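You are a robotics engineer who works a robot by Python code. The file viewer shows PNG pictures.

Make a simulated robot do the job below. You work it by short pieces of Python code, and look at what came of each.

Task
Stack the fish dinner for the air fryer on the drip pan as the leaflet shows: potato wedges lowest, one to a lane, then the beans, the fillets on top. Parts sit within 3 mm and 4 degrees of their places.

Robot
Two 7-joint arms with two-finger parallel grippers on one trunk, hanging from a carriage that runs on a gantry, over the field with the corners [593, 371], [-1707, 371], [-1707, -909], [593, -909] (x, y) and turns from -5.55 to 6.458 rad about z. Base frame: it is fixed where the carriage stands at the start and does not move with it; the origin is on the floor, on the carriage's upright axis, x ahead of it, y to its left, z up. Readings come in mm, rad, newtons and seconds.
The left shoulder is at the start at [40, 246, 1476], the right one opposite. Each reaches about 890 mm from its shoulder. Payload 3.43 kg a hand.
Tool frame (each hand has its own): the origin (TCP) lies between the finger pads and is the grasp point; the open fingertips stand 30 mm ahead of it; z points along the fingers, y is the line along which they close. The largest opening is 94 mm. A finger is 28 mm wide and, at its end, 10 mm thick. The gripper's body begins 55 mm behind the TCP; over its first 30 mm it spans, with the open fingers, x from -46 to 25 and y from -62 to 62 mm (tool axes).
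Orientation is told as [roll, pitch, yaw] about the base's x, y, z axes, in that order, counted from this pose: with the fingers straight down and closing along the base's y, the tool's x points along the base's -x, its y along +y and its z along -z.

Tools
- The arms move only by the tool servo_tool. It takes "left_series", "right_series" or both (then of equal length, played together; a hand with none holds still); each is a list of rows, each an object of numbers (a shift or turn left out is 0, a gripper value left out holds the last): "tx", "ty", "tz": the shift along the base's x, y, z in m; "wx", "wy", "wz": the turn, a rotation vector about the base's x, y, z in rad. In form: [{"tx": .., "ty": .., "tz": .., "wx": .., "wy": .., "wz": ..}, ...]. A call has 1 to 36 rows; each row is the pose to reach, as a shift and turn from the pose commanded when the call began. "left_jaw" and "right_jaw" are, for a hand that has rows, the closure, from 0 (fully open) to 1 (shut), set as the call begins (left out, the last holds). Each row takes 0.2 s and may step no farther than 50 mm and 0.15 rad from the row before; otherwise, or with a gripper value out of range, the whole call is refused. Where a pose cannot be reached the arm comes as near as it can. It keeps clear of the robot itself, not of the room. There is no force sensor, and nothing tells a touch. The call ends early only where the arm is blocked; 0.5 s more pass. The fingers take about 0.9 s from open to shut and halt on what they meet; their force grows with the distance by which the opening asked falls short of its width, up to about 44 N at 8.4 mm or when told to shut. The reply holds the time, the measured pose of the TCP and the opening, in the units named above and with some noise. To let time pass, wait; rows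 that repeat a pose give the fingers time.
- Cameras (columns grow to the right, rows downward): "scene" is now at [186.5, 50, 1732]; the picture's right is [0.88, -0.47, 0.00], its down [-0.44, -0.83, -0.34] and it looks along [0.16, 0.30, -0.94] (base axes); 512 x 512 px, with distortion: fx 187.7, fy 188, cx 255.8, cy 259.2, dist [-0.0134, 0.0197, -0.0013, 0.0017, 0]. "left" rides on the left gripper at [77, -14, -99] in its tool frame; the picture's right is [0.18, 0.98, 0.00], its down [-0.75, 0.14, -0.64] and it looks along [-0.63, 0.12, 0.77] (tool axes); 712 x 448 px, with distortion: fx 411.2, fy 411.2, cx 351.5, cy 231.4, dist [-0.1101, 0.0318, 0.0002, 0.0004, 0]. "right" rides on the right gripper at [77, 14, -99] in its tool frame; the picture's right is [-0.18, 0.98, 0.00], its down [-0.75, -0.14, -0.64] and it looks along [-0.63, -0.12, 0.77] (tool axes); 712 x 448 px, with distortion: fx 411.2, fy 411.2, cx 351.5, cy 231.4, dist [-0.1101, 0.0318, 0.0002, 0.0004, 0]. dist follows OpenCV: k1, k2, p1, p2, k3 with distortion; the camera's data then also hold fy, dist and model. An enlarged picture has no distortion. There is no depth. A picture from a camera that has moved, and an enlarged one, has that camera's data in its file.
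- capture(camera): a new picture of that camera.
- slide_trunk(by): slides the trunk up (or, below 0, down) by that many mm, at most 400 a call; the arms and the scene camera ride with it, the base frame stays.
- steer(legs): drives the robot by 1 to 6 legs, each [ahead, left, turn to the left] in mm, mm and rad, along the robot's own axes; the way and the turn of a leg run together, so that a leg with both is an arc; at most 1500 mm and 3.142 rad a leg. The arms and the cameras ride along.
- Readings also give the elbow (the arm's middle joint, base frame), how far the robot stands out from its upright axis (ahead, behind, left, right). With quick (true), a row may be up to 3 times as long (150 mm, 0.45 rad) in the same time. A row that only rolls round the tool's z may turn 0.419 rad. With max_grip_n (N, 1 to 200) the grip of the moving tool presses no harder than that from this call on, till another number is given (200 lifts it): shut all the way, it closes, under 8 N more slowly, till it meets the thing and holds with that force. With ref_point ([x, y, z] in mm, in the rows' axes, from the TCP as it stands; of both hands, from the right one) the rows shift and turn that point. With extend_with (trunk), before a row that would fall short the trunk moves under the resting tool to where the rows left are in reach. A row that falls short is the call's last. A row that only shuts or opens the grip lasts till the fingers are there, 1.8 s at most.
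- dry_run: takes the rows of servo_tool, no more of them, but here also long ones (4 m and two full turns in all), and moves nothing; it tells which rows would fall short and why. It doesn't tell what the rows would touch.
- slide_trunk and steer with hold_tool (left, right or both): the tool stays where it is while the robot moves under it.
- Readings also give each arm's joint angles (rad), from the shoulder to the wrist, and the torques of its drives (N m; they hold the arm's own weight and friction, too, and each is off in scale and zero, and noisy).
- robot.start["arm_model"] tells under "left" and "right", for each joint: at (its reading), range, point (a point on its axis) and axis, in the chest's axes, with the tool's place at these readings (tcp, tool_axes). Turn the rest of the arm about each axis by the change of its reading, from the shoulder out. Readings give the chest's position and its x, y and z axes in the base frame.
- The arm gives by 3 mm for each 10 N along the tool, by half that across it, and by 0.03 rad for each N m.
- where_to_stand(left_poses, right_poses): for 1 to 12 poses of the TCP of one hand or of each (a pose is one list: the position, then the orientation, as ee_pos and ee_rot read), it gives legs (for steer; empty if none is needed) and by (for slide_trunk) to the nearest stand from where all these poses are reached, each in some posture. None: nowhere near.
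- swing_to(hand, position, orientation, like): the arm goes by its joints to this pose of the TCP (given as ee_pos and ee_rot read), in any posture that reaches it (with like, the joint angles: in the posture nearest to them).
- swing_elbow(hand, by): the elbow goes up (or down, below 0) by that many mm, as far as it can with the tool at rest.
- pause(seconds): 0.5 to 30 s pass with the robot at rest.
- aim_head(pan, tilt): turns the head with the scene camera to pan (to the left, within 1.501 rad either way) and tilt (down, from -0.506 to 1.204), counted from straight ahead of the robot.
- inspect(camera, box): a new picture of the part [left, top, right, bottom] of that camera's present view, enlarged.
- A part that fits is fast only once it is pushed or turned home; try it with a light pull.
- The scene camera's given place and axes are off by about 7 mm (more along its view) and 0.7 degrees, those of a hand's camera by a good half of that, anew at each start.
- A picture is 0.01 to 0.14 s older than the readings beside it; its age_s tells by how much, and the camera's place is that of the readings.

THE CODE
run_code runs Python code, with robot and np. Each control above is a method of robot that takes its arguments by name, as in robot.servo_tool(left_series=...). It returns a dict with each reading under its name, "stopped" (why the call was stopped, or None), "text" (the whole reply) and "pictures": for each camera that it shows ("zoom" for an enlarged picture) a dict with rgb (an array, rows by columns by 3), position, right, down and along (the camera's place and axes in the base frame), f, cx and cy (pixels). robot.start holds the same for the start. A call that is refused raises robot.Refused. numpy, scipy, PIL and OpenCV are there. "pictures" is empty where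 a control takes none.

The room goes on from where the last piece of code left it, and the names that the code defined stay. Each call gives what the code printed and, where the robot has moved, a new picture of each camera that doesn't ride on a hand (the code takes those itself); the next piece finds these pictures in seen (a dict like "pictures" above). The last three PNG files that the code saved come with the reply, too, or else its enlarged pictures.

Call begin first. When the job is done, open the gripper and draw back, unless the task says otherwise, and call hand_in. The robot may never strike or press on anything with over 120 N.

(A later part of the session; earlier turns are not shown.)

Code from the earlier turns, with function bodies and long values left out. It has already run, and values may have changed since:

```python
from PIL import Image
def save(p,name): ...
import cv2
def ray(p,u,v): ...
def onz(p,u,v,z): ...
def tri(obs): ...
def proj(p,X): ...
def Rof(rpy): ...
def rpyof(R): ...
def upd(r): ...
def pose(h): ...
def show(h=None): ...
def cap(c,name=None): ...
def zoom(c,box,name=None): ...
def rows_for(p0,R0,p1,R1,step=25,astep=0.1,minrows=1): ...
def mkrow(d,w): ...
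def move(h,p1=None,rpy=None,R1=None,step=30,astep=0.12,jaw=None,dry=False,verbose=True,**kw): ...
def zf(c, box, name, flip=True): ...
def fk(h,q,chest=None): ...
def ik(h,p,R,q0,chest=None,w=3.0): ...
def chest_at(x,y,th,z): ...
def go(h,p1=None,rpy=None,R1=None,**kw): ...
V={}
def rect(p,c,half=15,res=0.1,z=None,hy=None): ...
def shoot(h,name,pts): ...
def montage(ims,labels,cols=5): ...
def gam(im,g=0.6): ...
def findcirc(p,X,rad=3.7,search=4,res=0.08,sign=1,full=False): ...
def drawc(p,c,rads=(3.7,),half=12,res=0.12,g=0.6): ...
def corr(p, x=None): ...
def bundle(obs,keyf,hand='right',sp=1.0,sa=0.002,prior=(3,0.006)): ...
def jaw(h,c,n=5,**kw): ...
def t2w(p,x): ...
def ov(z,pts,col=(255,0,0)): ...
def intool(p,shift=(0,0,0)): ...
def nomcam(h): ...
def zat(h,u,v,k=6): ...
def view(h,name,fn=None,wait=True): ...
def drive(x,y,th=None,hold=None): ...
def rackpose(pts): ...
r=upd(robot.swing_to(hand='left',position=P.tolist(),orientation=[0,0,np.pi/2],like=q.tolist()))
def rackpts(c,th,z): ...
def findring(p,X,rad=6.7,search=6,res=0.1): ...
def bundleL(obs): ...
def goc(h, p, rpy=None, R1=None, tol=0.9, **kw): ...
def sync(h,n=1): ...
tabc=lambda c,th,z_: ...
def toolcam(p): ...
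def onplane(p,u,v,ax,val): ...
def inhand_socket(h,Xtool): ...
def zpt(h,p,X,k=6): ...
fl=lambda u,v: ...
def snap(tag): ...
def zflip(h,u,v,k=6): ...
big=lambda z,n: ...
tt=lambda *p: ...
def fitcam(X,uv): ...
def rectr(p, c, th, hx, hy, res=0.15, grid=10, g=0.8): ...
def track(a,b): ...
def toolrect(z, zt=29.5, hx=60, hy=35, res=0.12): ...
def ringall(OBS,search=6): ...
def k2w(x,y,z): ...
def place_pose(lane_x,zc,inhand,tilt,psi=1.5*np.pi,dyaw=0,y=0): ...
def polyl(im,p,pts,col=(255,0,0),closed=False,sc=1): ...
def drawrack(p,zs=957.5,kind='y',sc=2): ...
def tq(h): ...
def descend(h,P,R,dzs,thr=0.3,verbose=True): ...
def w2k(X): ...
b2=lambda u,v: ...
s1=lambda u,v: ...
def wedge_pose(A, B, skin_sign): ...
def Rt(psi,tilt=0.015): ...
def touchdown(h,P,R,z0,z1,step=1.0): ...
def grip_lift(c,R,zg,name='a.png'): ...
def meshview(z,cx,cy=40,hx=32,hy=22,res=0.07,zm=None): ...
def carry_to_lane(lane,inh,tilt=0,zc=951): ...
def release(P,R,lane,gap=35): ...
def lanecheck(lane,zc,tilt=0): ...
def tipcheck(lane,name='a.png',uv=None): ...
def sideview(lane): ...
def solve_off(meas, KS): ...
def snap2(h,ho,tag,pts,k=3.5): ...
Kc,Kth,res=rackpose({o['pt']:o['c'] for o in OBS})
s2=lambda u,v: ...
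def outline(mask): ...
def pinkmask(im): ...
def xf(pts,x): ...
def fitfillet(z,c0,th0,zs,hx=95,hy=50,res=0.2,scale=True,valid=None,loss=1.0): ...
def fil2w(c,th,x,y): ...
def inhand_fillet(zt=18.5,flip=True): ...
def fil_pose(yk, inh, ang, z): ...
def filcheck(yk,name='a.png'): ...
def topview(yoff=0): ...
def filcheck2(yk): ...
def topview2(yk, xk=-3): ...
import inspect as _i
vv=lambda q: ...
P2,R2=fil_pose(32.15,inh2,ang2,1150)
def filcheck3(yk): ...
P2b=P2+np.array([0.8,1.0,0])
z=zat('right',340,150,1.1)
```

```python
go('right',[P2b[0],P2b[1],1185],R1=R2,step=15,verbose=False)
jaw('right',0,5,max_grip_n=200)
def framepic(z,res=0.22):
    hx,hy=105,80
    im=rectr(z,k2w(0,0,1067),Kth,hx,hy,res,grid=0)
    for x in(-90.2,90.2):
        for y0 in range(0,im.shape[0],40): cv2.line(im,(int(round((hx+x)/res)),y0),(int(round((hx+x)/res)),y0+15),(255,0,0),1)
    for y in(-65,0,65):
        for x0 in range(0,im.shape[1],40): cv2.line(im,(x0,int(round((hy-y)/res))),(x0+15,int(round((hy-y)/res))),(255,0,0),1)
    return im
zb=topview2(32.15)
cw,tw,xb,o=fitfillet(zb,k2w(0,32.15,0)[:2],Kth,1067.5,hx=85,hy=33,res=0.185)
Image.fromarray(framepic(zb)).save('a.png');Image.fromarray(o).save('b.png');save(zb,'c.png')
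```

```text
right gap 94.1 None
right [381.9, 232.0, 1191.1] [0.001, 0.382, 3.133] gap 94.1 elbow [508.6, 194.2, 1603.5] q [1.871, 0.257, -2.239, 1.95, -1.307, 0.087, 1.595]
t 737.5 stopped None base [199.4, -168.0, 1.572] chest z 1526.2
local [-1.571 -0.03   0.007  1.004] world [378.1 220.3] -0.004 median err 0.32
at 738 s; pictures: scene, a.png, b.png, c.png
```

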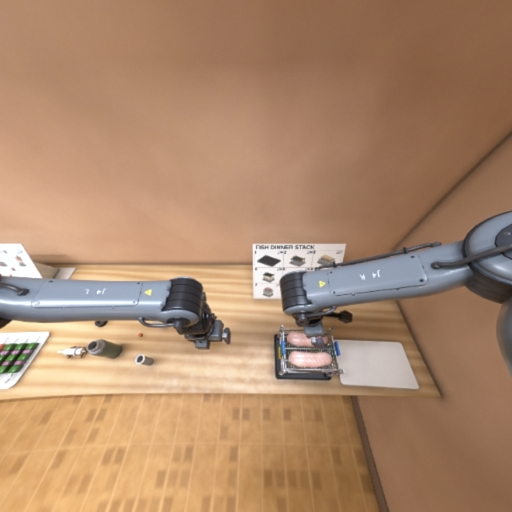

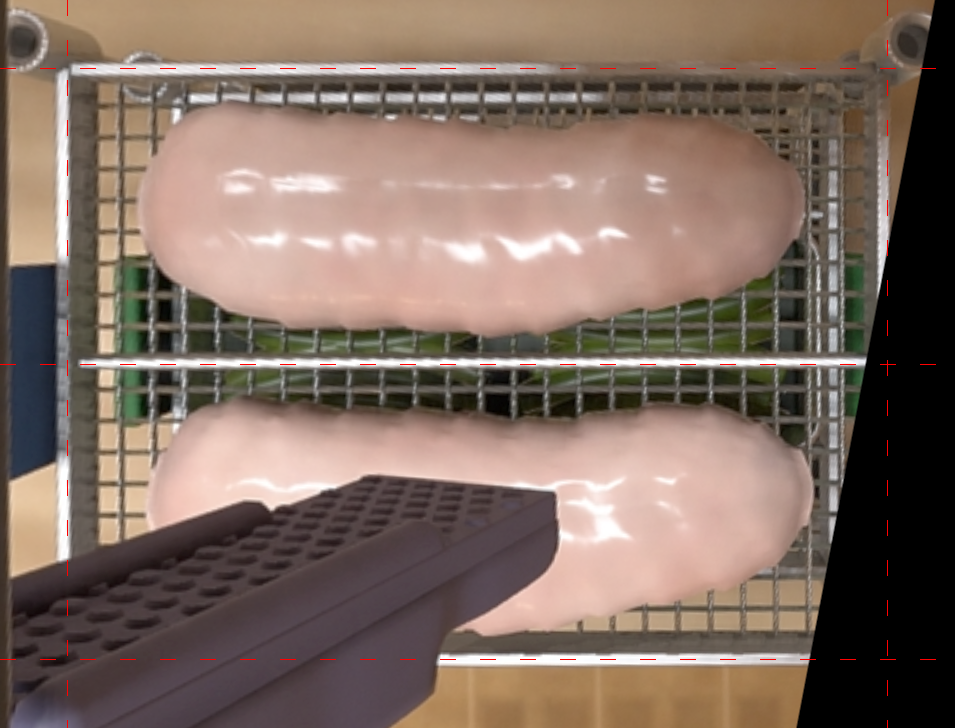

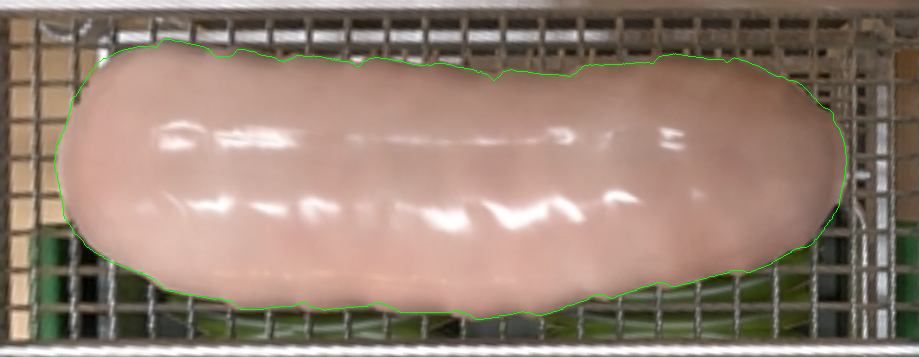

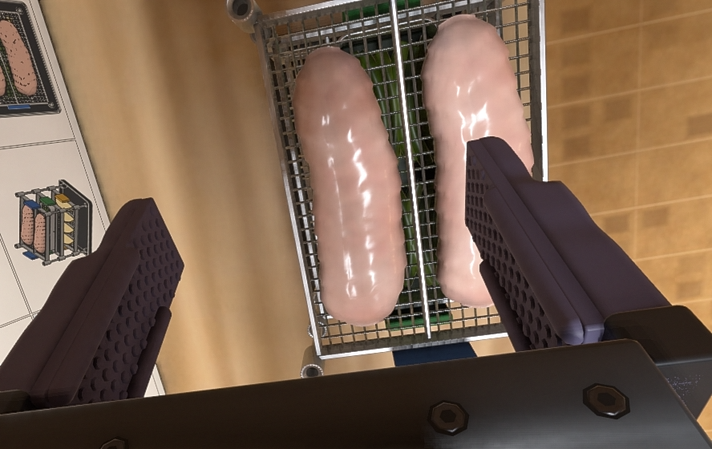

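```python
zf=topview2(-32.15+6)
cw,tw,xa,o=fitfillet(zf,k2w(0,-32.15,0)[:2],Kth,1067.5,hx=85,hy=33,res=0.185)
Image.fromarray(framepic(zf)).save('a.png');Image.fromarray(o).save('b.png')
def frameoff(z):
    res=0.1;hx,hy=100,75
    im=rectr(z,k2w(0,0,1067),Kth,hx,hy,res,grid=0,g=1).astype(float).mean(2)
    out={}
    def peak(pr,ax):
        pr=pr-np.percentile(pr,30);pr=np.clip(pr-pr.max()*0.5,0,None);return round(float((pr*ax).sum()/pr.sum()),2)
    xs=np.arange(im.shape[1])*res-hx+res/2;ys=hy-np.arange(im.shape[0])*res-res/2
    for x in(-90.2,90.2):
        for y in(-45,45):
            s=abs(xs-x)<4;t=abs(ys-y)<8;out[('x',x,y)]=peak(im[t][:,s].mean(0),xs[s]-x)
    for y in(-65,0,65):
        for x in(-70,0,60):
            s=abs(xs-x)<8;t=abs(ys-y)<4;out[('y',x,y)]=peak(im[t][:,s].mean(1),ys[t]-y)
    return out
print(frameoff(zf));print(frameoff(zb))
```

```text
right [381.5, 176.4, 1189.4] [0.001, 0.38, 3.135] gap 94.1 elbow [502.4, 198.1, 1615.0] q [1.902, 0.239, -2.258, 2.147, -1.267, 0.058, 1.787]
t 739.0 stopped None base [199.4, -168.0, 1.572] chest z 1526.0
local [ 0.214 -3.199  0.019  1.005] world [379.1 152.9] 0.0081 median err 0.28
{('x', -90.2, -45): -1.13, ('x', -90.2, 45): -1.34, ('x', 90.2, -45): -2.06, ('x', 90.2, 45): 2.17, ('y', -70, -65): -1.84, ('y', 0, -65): -1.61, ('y', 60, -65): -1.41, ('y', -70, 0): -2.13, ('y', 0, 0): -1.96, ('y', 60, 0): -1.77, ('y', -70, 65): -2.47, ('y', 0, 65): -2.24, ('y', 60, 65): 2.24}
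code154:9: RuntimeWarning: invalid value encountered in scalar divide
  pr=pr-np.percentile(pr,30);pr=np.clip(pr-pr.max()*0.5,0,None);return round(float((pr*ax).sum()/pr.sum()),2)
{('x', -90.2, -45): -1.08, ('x', -90.2, 45): -1.0, ('x', 90.2, -45): nan, ('x', 90.2, 45): -0.93, ('y', -70, -65): -3.43, ('y', 0, -65): -0.24, ('y', 60, -65): -0.02, ('y', -70, 0): 0.04, ('y', 0, 0): 0.17, ('y', 60, 0): 0.3, ('y', -70, 65): -0.27, ('y', 0, 65): -0.17, ('y', 60, 65): 0.5}
at 739 s; pictures: scene, a.png, b.png
```

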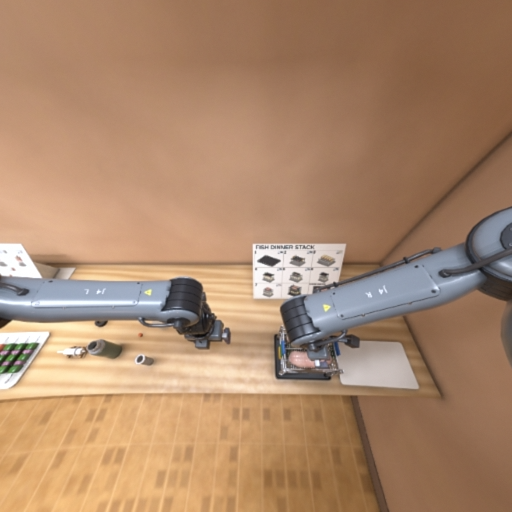

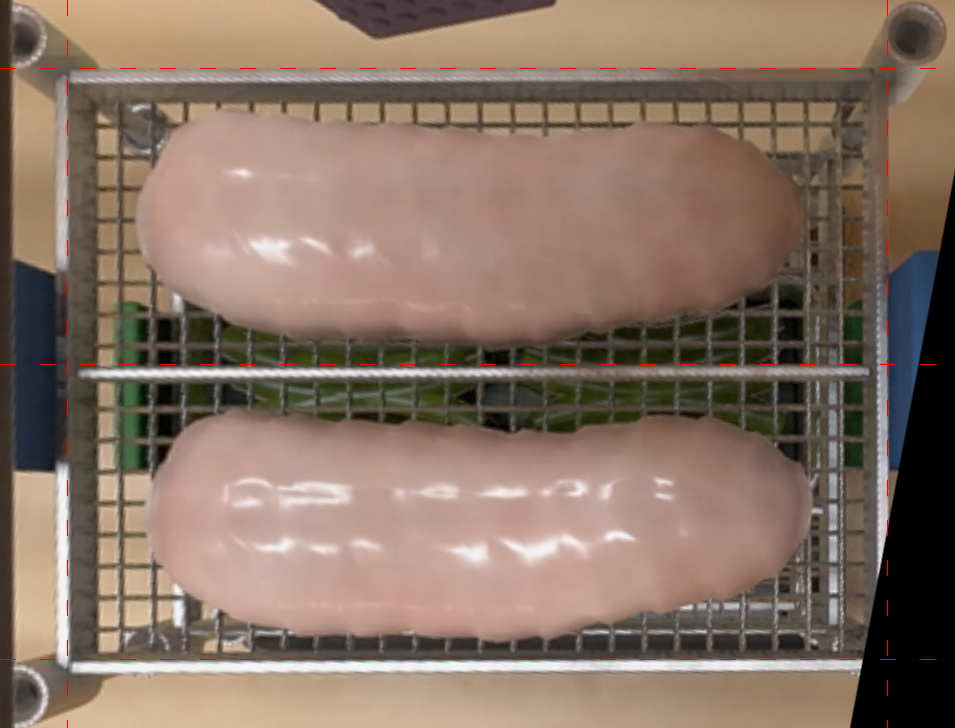

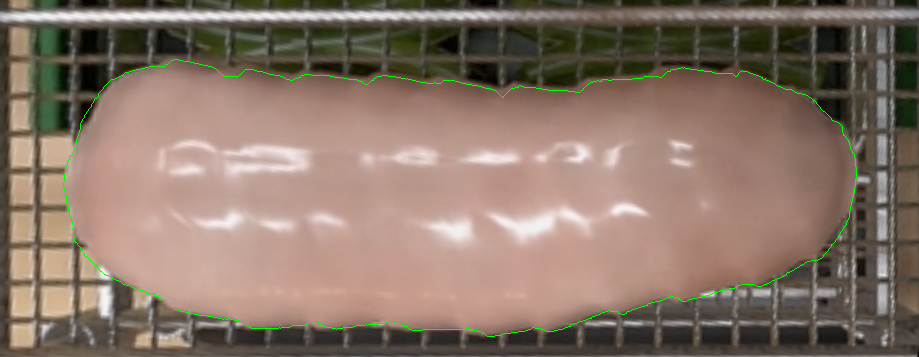

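```python
print([k for k in V.keys()])
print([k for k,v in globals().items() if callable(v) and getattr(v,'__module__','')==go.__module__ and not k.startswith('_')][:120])
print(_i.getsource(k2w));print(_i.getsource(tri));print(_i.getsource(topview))
show()
```

```text
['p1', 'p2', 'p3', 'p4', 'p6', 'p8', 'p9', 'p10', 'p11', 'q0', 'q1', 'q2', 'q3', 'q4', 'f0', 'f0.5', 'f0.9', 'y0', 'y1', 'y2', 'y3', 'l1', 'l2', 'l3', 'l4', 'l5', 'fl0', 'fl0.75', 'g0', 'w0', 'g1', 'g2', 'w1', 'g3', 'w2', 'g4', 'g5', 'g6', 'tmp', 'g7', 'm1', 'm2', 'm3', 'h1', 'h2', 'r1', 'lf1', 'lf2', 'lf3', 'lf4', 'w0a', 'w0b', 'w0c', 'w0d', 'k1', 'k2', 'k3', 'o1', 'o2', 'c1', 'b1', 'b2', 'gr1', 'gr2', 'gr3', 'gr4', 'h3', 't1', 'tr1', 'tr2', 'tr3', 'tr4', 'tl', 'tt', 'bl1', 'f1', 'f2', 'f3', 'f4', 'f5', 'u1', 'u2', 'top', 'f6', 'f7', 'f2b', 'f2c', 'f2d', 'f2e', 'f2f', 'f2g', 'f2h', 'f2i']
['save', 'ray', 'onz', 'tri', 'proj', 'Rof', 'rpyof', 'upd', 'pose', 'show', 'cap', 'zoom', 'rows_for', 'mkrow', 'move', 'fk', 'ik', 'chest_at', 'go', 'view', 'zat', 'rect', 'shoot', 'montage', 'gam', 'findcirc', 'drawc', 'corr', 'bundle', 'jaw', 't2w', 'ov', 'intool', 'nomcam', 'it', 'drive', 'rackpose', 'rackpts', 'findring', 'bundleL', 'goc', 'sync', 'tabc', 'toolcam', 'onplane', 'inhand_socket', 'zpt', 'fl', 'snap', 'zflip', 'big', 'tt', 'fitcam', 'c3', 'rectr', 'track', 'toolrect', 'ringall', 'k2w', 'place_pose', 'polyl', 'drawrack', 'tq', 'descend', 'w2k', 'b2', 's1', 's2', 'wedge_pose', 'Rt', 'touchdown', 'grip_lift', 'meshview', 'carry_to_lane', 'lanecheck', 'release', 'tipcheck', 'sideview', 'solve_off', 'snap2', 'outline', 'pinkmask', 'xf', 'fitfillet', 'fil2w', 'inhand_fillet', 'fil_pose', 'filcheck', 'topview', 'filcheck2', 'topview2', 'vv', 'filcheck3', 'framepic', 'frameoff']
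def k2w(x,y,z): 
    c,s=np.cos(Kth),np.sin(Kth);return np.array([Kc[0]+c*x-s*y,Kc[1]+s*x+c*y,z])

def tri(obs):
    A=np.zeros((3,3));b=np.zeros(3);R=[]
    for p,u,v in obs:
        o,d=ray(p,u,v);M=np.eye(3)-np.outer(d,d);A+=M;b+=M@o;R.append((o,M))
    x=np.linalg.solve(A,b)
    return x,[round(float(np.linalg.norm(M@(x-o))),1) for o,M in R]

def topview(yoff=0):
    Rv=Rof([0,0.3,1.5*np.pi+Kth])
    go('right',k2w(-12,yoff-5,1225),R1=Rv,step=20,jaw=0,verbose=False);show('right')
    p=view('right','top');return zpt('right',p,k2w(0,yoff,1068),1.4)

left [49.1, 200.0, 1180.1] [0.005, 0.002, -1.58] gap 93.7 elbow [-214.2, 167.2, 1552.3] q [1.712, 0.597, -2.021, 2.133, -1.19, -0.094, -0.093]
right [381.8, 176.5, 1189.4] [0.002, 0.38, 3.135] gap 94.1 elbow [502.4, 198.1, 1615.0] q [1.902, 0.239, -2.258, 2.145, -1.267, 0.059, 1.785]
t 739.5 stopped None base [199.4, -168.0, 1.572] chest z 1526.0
at 739 s; pictures: none, as the robot has not moved
```

```python
P1,R1_=fil_pose(-33.5,np.array([3.2-1.5,0]),0.007-0.016,1150)
go('right',[P1[0],P1[1],1165],R1=R1_,step=15,verbose=False)
jaw('right',1-56/94,5,max_grip_n=200)
P1=P1+[0.8,1.0,0]
go('right',[P1[0],P1[1],1112],R1=R1_,step=8,verbose=False);show('right')
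def filcheck4(yk,fn='a.png'):
    p=view('right','tmp');z=zat('right',340,150,1.1)
    vv2=lambda q:(q[:,0]<46)&((abs(q[:,1])>12)|(q[:,0]<-50))&~((q[:,0]>-30)&(q[:,0]<16))
    cw,tw,x,o=fitfillet(z,k2w(0,yk,0)[:2],Kth,1067.5,hx=85,hy=36,res=0.185,valid=vv2,loss=0.5)
    a=meshview(z,15,-8,55,22,0.12,zm=1056)
    w=min(a.shape[1],o.shape[1])
    Image.fromarray(np.vstack([a[:,:w],o[:,:w]])).save(fn);print('tcp in rack',w2k(p['tcp']),'cam-tcp',z['position']-p['tcp']);return z
z=filcheck4(-32.15);save(z,'b.png')
```

```text
right gap 56.3 None
right [377.2, 154.9, 1112.2] [-0.004, 0.006, 3.135] gap 56.3 elbow [623.7, 162.8, 1522.6] q [1.58, 0.621, -2.182, 2.157, -1.049, -0.318, 1.459]
t 744.3 stopped None base [199.4, -168.0, 1.572] chest z 1536.5
local [ 0.423 -1.32   0.013  1.011] world [379.3 154.7] 0.0017 median err 0.32
tcp in rack [  -1.8291942   -33.12256102 1112.1       ] cam-tcp [ 72.74558679 -18.06256802  97.80707181]
at 745 s; pictures: scene, a.png, b.png
```

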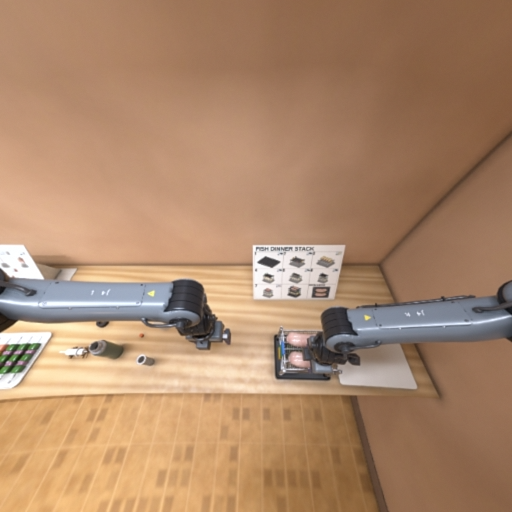

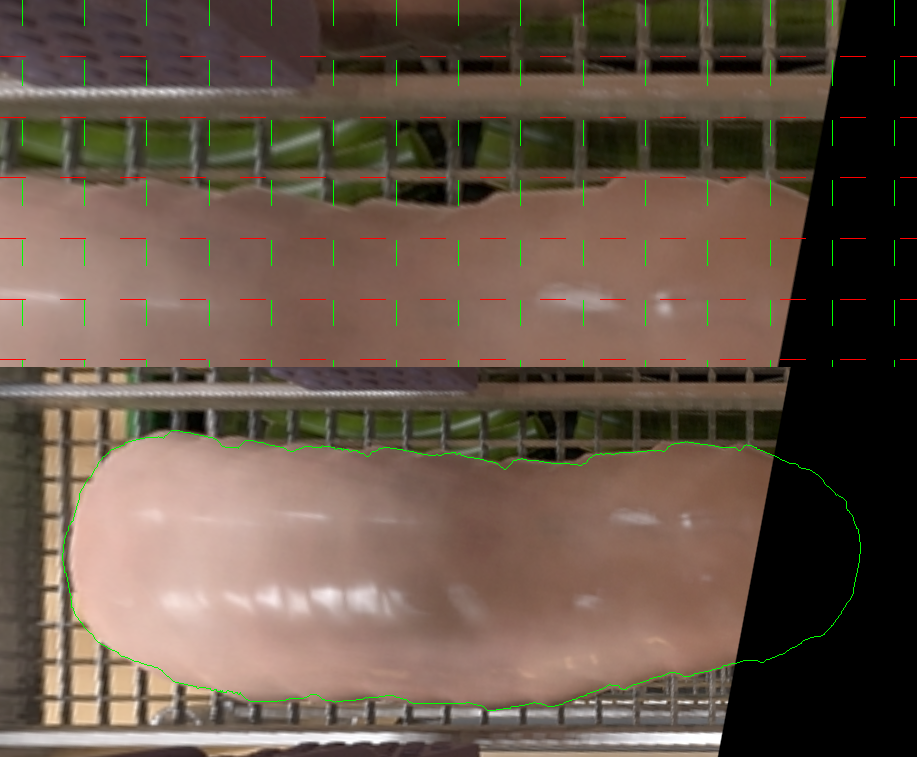

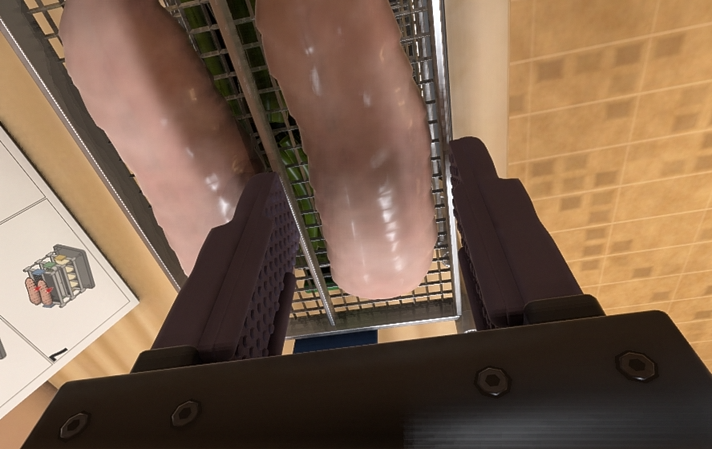

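```python
def tcpavg(n=6):
    a=[]
    for i in range(n): upd(robot.pause(seconds=0.5));a.append(pose('right')[0])
    return np.mean(a,0)
def toolfil(fn='a.png'):
    t=tcpavg(4);q,z=inhand_fillet();print('tcp',t.round(1))
    vv2=lambda q:(q[:,0]<46)&((abs(q[:,1])>12)|(q[:,0]<-50))&~((q[:,0]>-25)&(q[:,0]<16))
    c_,a_,x,o=fitfillet(q,[-3,0],np.pi,1067.5-t[2],hx=85,hy=45,valid=vv2,loss=0.5)
    a=rectr(q,[0,0,1066-t[2]],np.pi,85,45,0.2,grid=10)
    Image.fromarray(np.vstack([o,a])).save(fn);return c_,a_,q,z,t
c_,a_,q,z,t=toolfil()
```

```text
tcp [ 377.1  155.1 1112.2]
local [-0.162  1.402  0.01   1.002] world [-2.8 -1.4] 3.1515 median err 0.29
at 747 s; pictures: scene, a.png
```

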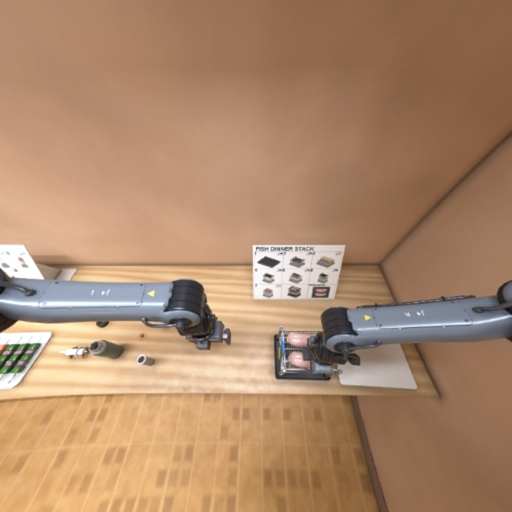

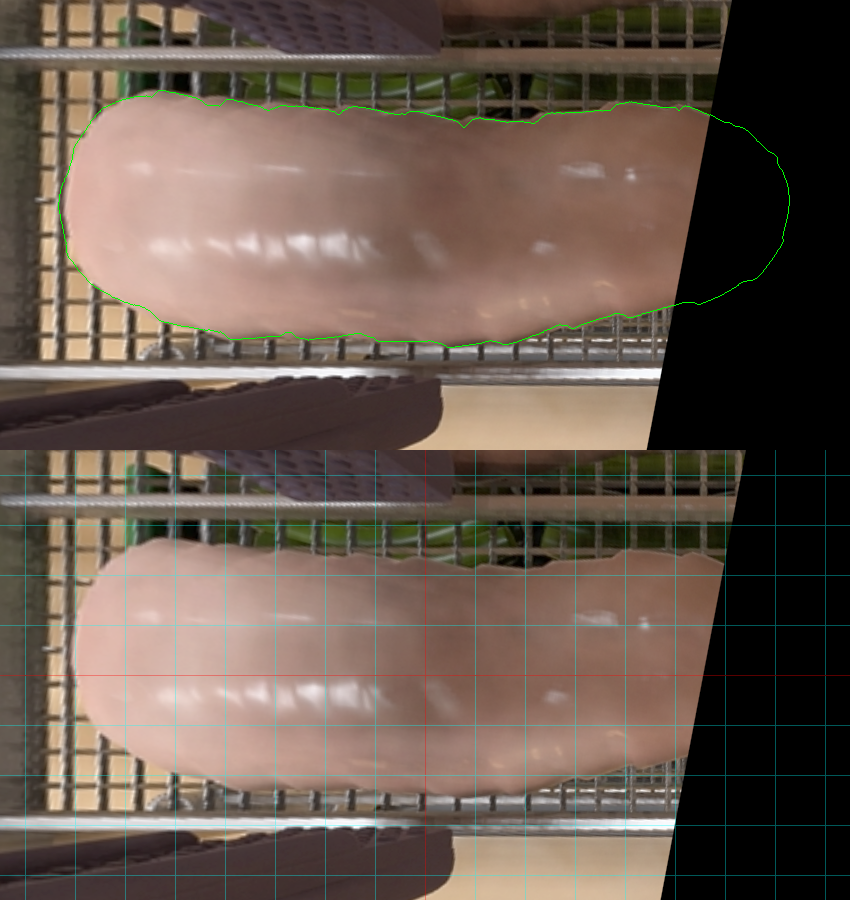

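```python
P1b=P1+[0,1.2,0];P1b[2]=1098.3
descend('right',P1b,R1_,[8,4,2,1,0],thr=0.35)
c_,a_,q,z,t=toolfil()
save(z,'b.png')
```

```text
8 [377.6, 155.7, 1106.8] [17.32  8.56  0.07 -0.04  0.17]
4 [377.1, 155.5, 1102.2] [18.21  9.01  0.02 -0.05  0.2 ]
2 [377.0, 155.4, 1100.9] [17.18  8.89 -0.03 -0.08  0.09]
1 [377.7, 155.4, 1100.2] [17.55  9.1  -0.04 -0.07  0.17]
0 [376.5, 154.9, 1097.7] [ 1.706e+01  9.260e+00 -4.000e-02  1.000e-02  2.300e-01]
tcp [ 376.6  154.9 1097.7]
local [ 0.041 -0.434  0.009  0.989] world [-3.   0.4] 3.1504 median err 0.29
at 753 s; pictures: scene, a.png, b.png
```

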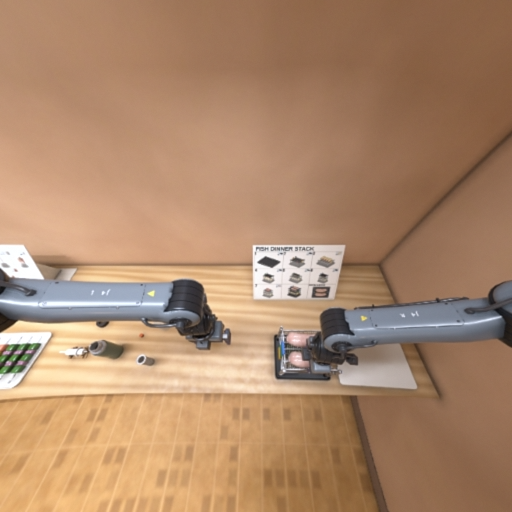

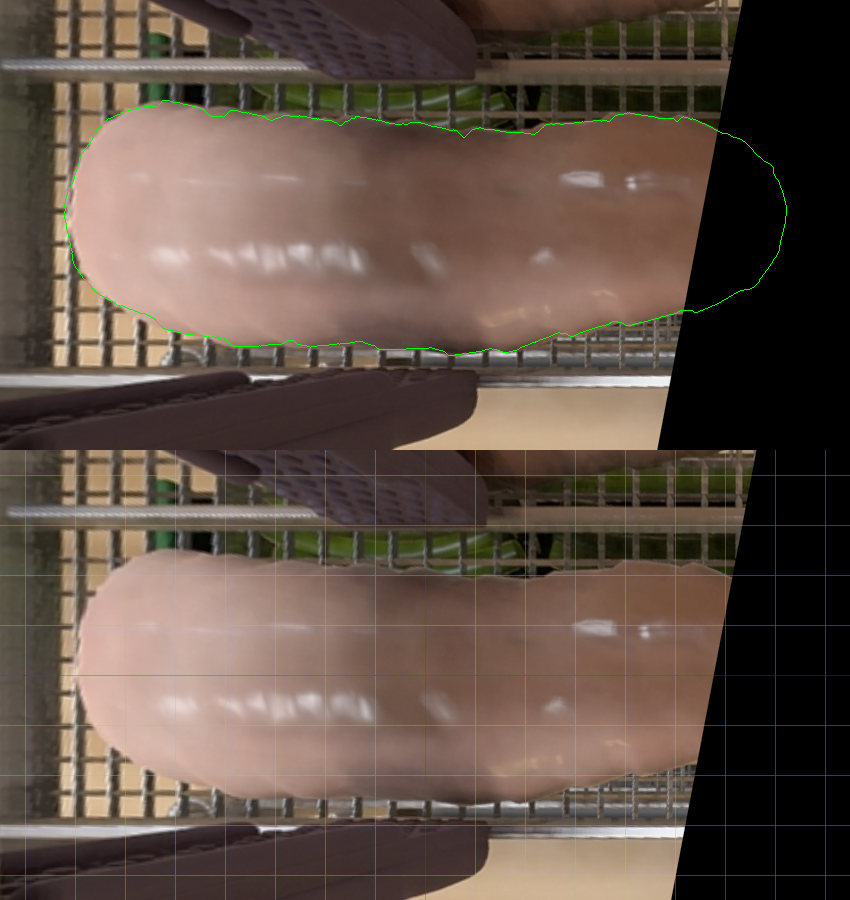

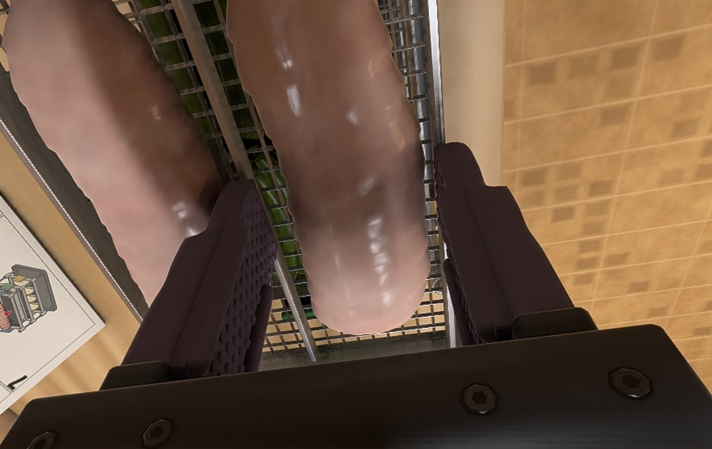

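```python
jaw('right',1-43/94,10,max_grip_n=4);print(tq('right'))
c_,a_,q,z,t=toolfil();show('right')
save(z,'b.png')
```

```text
right gap 43.3 None
[ 1.611e+01 -6.200e-01  7.700e+00  7.700e-01  1.000e-02  2.000e-02
  1.400e-01]
tcp [ 377.4  155.4 1099.2]
local [0.275 0.135 0.009 0.987] world [-3.3 -0.1] 3.1502 median err 0.32
right [377.4, 155.4, 1099.2] [0.004, 0.001, 3.133] gap 43.0 elbow [620.4, 160.8, 1512.8] q [1.553, 0.62, -2.187, 2.124, -1.026, -0.323, 1.426]
t 758.5 stopped None base [199.4, -168.0, 1.572] chest z 1536.4
at 758 s; pictures: scene, a.png, b.png
```

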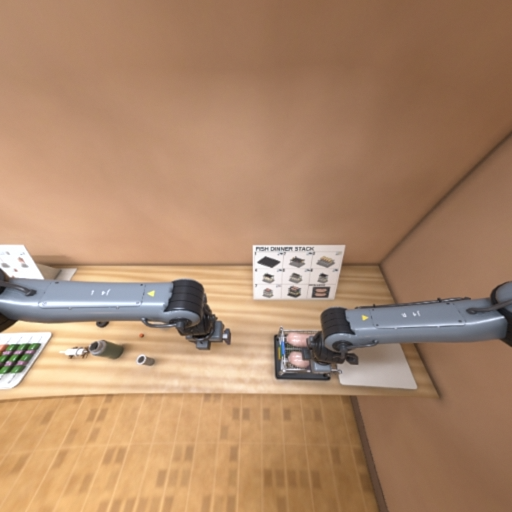

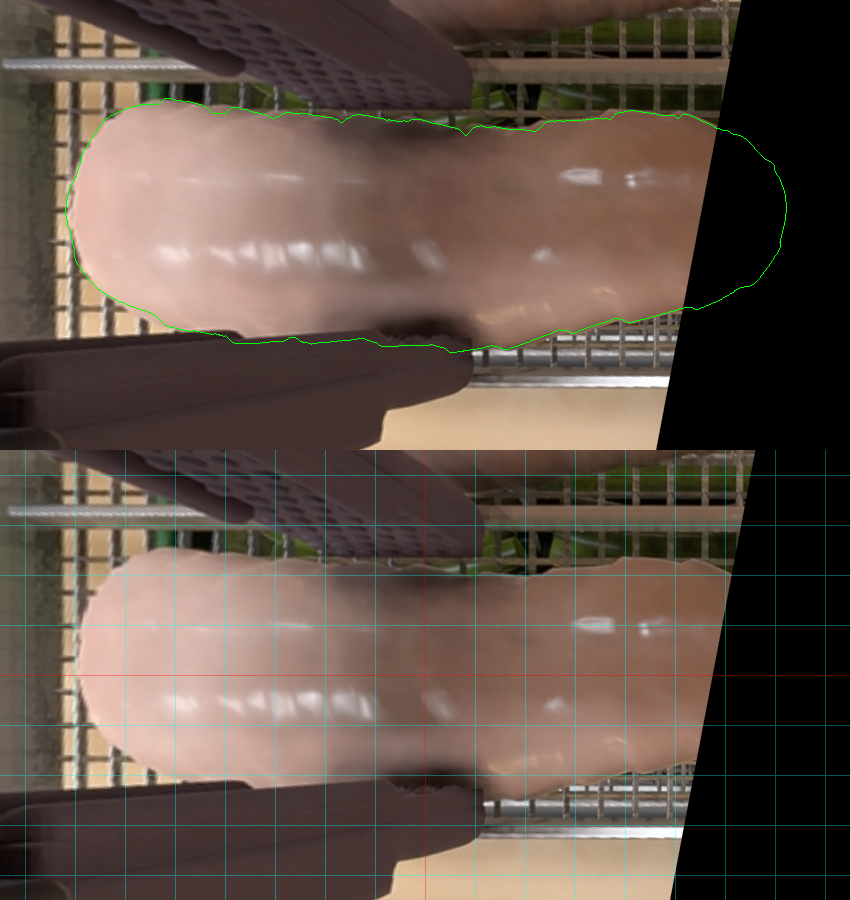

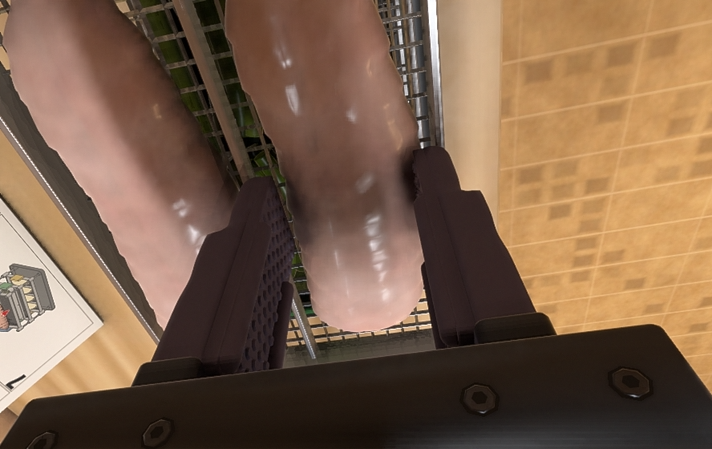

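```python
t0=t.copy()
go('right',P1b+[-1.8,0.6,0],R1=R1_,step=0.6,verbose=False)
c_,a_,q,z,t=toolfil();show('right');print(t-t0)
```

```text
tcp [ 375.2  157.8 1100.4]
local [-0.21   0.329  0.007  0.996] world [-2.8 -0.3] 3.1489 median err 0.37
right [375.1, 157.9, 1100.4] [0.004, 0.002, 3.134] gap 43.1 elbow [620.2, 163.2, 1514.6] q [1.552, 0.613, -2.182, 2.117, -1.03, -0.319, 1.429]
t 762.0 stopped None base [199.4, -168.0, 1.572] chest z 1536.4
[-2.2  2.4  1.2]
at 762 s; pictures: scene, a.png
```

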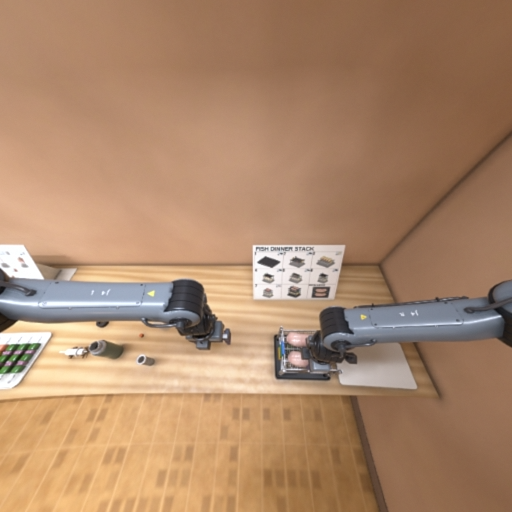

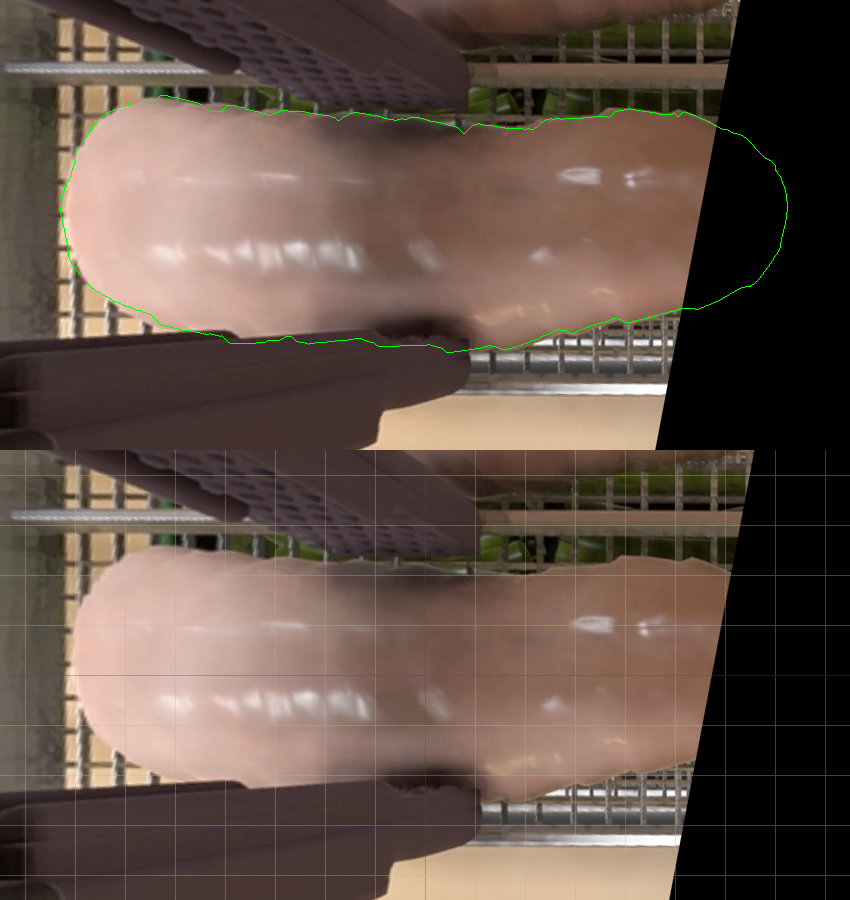

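```python
jaw('right',1-53/94,8)
Pn=P1b+[-1.8,0.6,0]
go('right',[Pn[0],Pn[1],1114],R1=R1_,step=3,verbose=False)
go('right',[Pn[0],Pn[1],1180],R1=R1_,step=12,verbose=False)
jaw('right',0,5,max_grip_n=200)
zf=topview2(-32.15+6)
cw,tw,xa,o=fitfillet(zf,k2w(0,-32.15,0)[:2],Kth,1067.5,hx=85,hy=33,res=0.185)
cw,tw,xb,o2=fitfillet(zf,k2w(0,32.15,0)[:2],Kth,1067.5,hx=85,hy=33,res=0.185)
Image.fromarray(framepic(zf)).save('a.png');Image.fromarray(np.vstack([o2,o])).save('b.png')
print(frameoff(zf))
```

```text
right gap 52.8 None
right gap 93.9 None
right [380.6, 176.1, 1190.7] [0.0, 0.377, 3.13] gap 93.9 elbow [506.5, 199.2, 1618.4] q [1.861, 0.244, -2.25, 2.128, -1.281, 0.026, 1.787]
t 770.4 stopped None base [199.4, -168.0, 1.572] chest z 1537.1
local [-0.675  1.079  0.022  1.003] world [378.3 157.1] 0.0107 median err 0.29
local [-0.659  0.05   0.004  1.002] world [379.  220.4] -0.0074 median err 0.37
{('x', -90.2, -45): 0.33, ('x', -90.2, 45): 0.27, ('x', 90.2, -45): -2.76, ('x', 90.2, 45): 2.76, ('y', -70, -65): 0.77, ('y', 0, -65): 0.93, ('y', 60, -65): 1.07, ('y', -70, 0): 0.34, ('y', 0, 0): 0.45, ('y', 60, 0): 0.58, ('y', -70, 65): 0.53, ('y', 0, 65): 1.46, ('y', 60, 65): 3.2}
at 771 s; pictures: scene, a.png, b.png
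```

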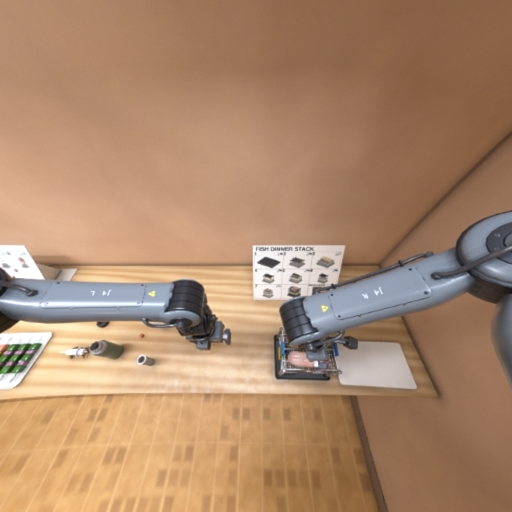

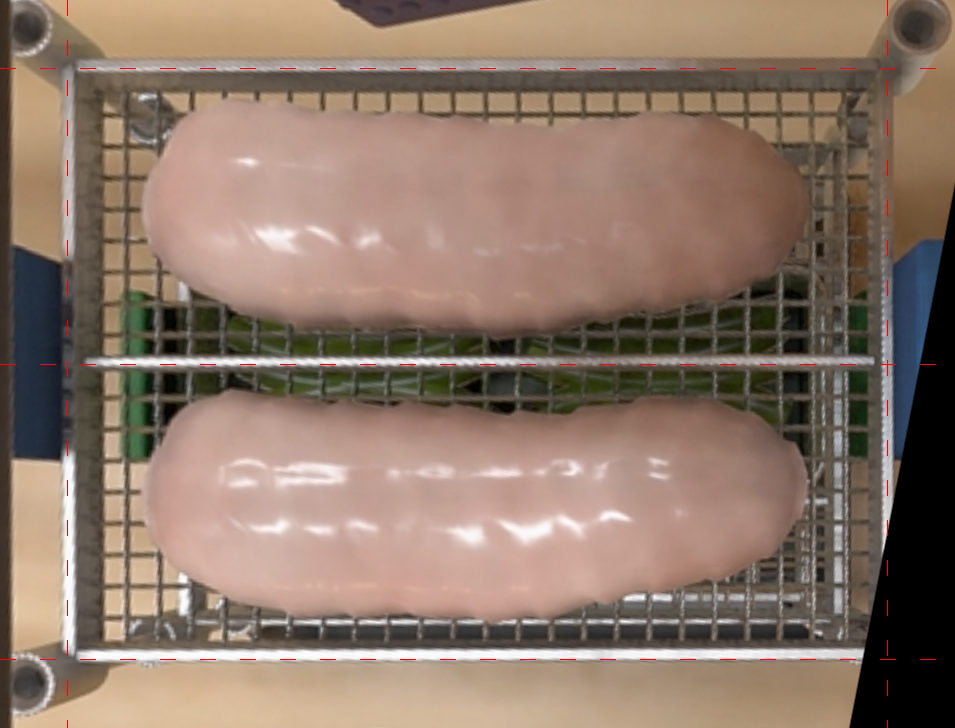

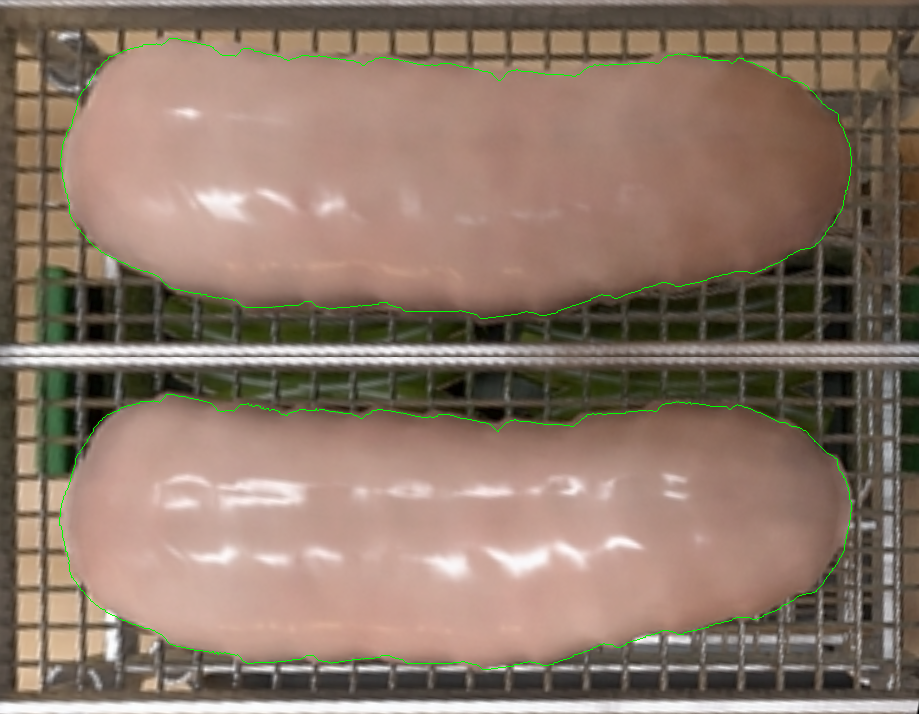

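```python
go('right',[420,120,1230],rpy=[0,0,np.pi],step=20,verbose=False);show()
for k in ['bl1','tt','tl','k1','k2','k3','o1','o2']:
    p=V[k];print(k,p['hand'],np.round(p['tcp']),np.round(rpyof(p['R']),2))
```

```text
left [49.0, 199.5, 1180.5] [0.005, 0.002, -1.58] gap 93.7 elbow [-211.1, 165.1, 1559.5] q [1.696, 0.593, -2.03, 2.121, -1.178, -0.11, -0.101]
right [418.3, 118.4, 1231.4] [0.003, 0.002, 3.139] gap 93.9 elbow [675.9, 108.2, 1618.9] q [1.981, 0.815, -2.211, 2.506, -1.15, -0.091, 1.585]
t 772.2 stopped None base [199.4, -168.0, 1.572] chest z 1534.4
bl1 left [  84.  250. 1090.] [ 0.    0.1  -1.57]
tt right [ 369.  166. 1174.] [ 0.    0.3  -1.58]
tl left [ 284.   45. 1116.] [-0.  -0.2  0.7]
k1 right [ 375.  260. 1059.] [ 0.    0.   -1.57]
k2 right [ 330.  249. 1029.] [ 0.    0.   -1.57]
k3 right [ 423.  252. 1030.] [ 0.    0.   -1.57]
o1 left [ 189.   89. 1080.] [0.   0.   0.97]
o2 right [ 320.  189. 1003.] [-0.14 -0.   -1.58]
at 772 s; pictures: scene
```

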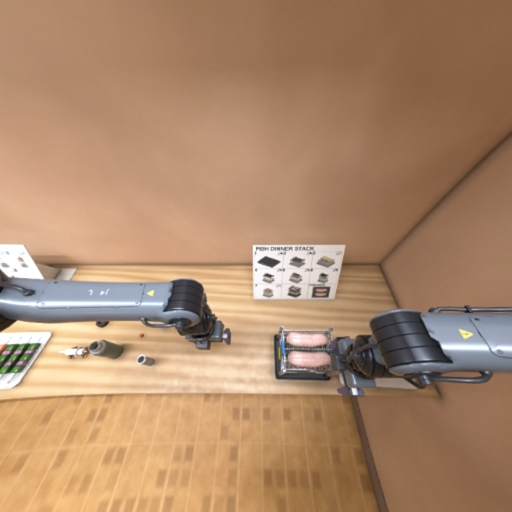

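```python
go('right',[640,150,1200],rpy=[0,0,np.pi],step=25,verbose=False);show('right')
go('right',[640,170,1060],rpy=[0,-0.45,np.pi],step=20,astep=0.08,verbose=False);show('right')
p=view('right','side1','a.png')
z=zpt('right',p,k2w(60,0,985),1.7);save(z,'b.png')
```

```text
right [639.5, 149.5, 1202.1] [0.005, 0.002, 3.139] gap 93.9 elbow [785.3, -84.5, 1530.5] q [2.028, 1.531, -2.267, 2.157, -1.365, -0.117, 0.613]
t 774.5 stopped None base [199.4, -168.0, 1.572] chest z 1532.6
right [638.1, 169.0, 1061.7] [-0.001, -0.448, -3.138] gap 93.9 elbow [775.0, -42.7, 1505.9] q [1.424, 1.379, -2.175, 1.681, -0.705, 0.328, 0.283]
t 776.6 stopped None base [199.4, -168.0, 1.572] chest z 1534.7
at 777 s; pictures: scene, a.png, b.png
```

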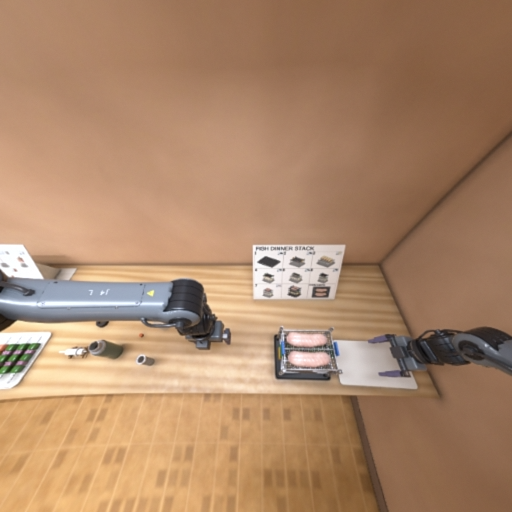

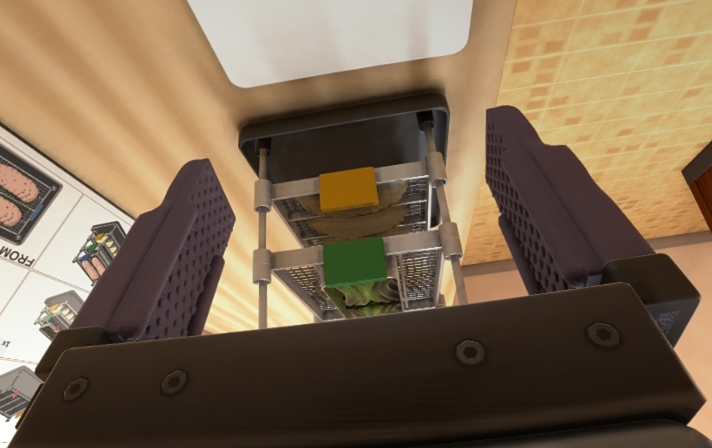

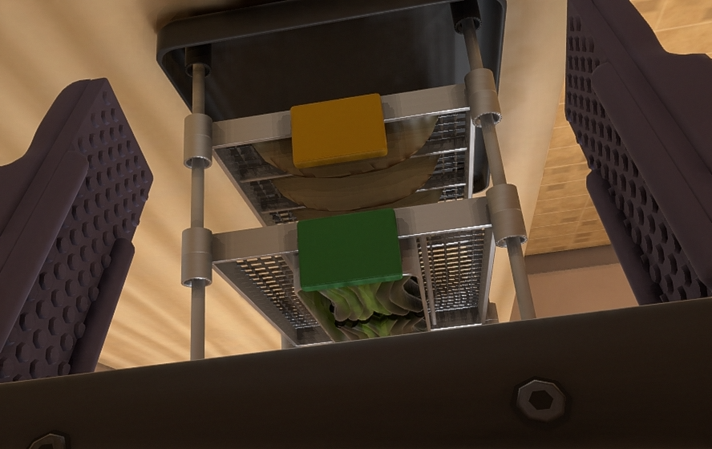

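```python
go('right',[640,20,1100],rpy=[0,-0.25,2.5],step=20,astep=0.1,verbose=False);show('right')
try:
    go('right',[470,-30,1080],rpy=[0,-0.25,1.9],step=20,astep=0.1,verbose=False);show('right')
except RuntimeError as e: print(e)
p=view('right','side2')
z=zpt('right',p,k2w(0,-30,975),1.5)
Image.fromarray(np.ascontiguousarray(gam(z['rgb'],.8)[::-1,::-1])).resize((1424,896),Image.BICUBIC).save('a.png')
```

```text
right [639.1, 20.0, 1100.9] [0.0, -0.252, 2.497] gap 93.9 elbow [771.7, -224.4, 1538.1] q [1.332, 1.932, -2.138, 2.232, -0.675, -0.194, 0.728]
t 779.2 stopped None base [199.4, -168.0, 1.572] chest z 1534.7
right [469.9, -31.5, 1081.9] [0.001, -0.246, 1.902] gap 93.9 elbow [777.9, -96.6, 1473.8] q [0.721, 1.442, -2.159, 2.508, 0.175, -0.963, 1.171]
t 781.4 stopped None base [199.4, -168.0, 1.572] chest z 1536.3
at 782 s; pictures: scene, a.png
```

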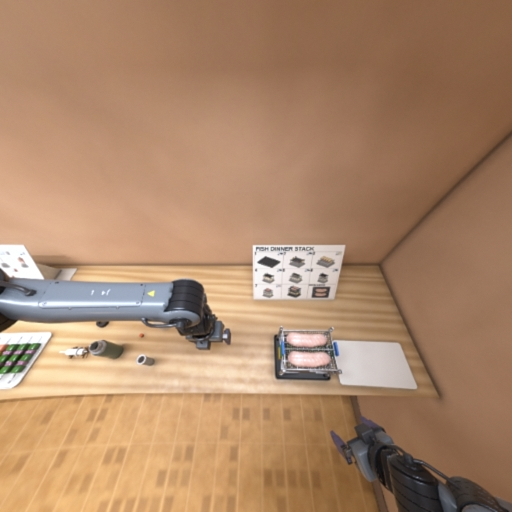

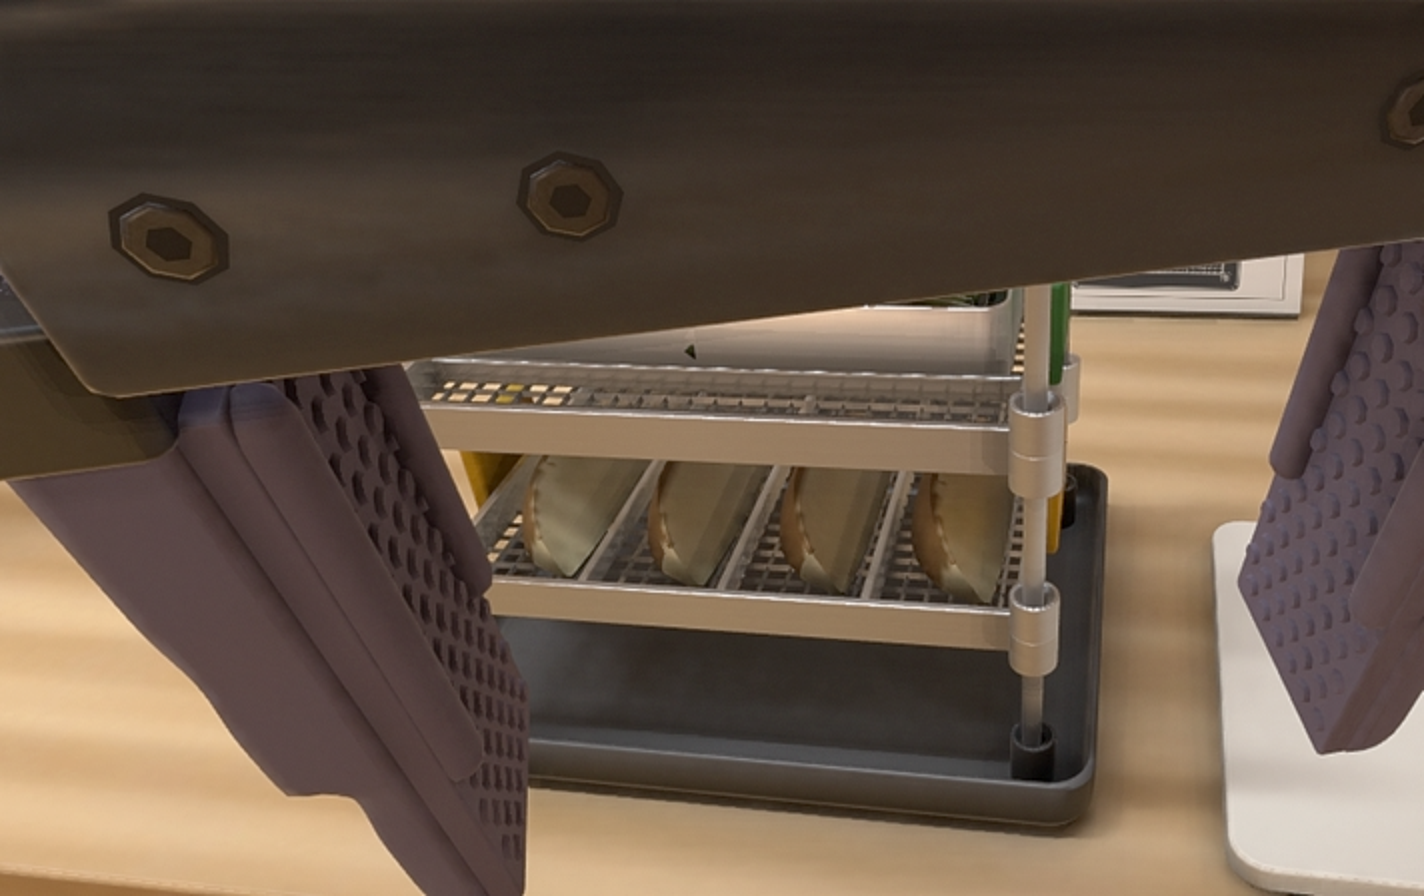

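```python
Image.fromarray(rectr(z,k2w(0,-25,938.5),Kth,105,50,0.2,grid=10)).save('a.png')
go('right',[540,-30,1170],rpy=[0,0,2.2],step=20,astep=0.1,verbose=False);show()
upd(robot.pause(seconds=3))
r=robot.inspect(camera='scene',box=[240,235,390,385])
Image.fromarray(r['pictures']['zoom']['rgb']).resize((900,900),Image.BICUBIC).save('b.png')
r=robot.capture(camera='scene')
Image.fromarray(np.hstack([robot.start['pictures']['scene']['rgb'],r['pictures']['scene']['rgb']])).save('c.png')
```

```text
Traceback (most recent call last):
  File "code165", line 2, in <module>
    go('right',[540,-30,1170],rpy=[0,0,2.2],step=20,astep=0.1,verbose=False);show()
    ~~^^^^^^^^^^^^^^^^^^^^^^^^^^^^^^^^^^^^^^^^^^^^^^^^^^^^^^^^^^^^^^^^^^^^^^
  File "code14", line 9, in go
    raise RuntimeError(rr['text'])
RuntimeError: right hand would fall short: row 1, 2, 3, 4, 5, 6 (row 1: joint 4 at its end (1 is at the shoulder); short by 17.0 mm and 0.052 rad; no clear posture reaches the last pose from here; it does with the tool turned by [-0.524, 0.087, 0.0] rad about the base axes; with extend_with the robot looks for a place from which the rows are in reach)
at 782 s; pictures: scene, a.png
```

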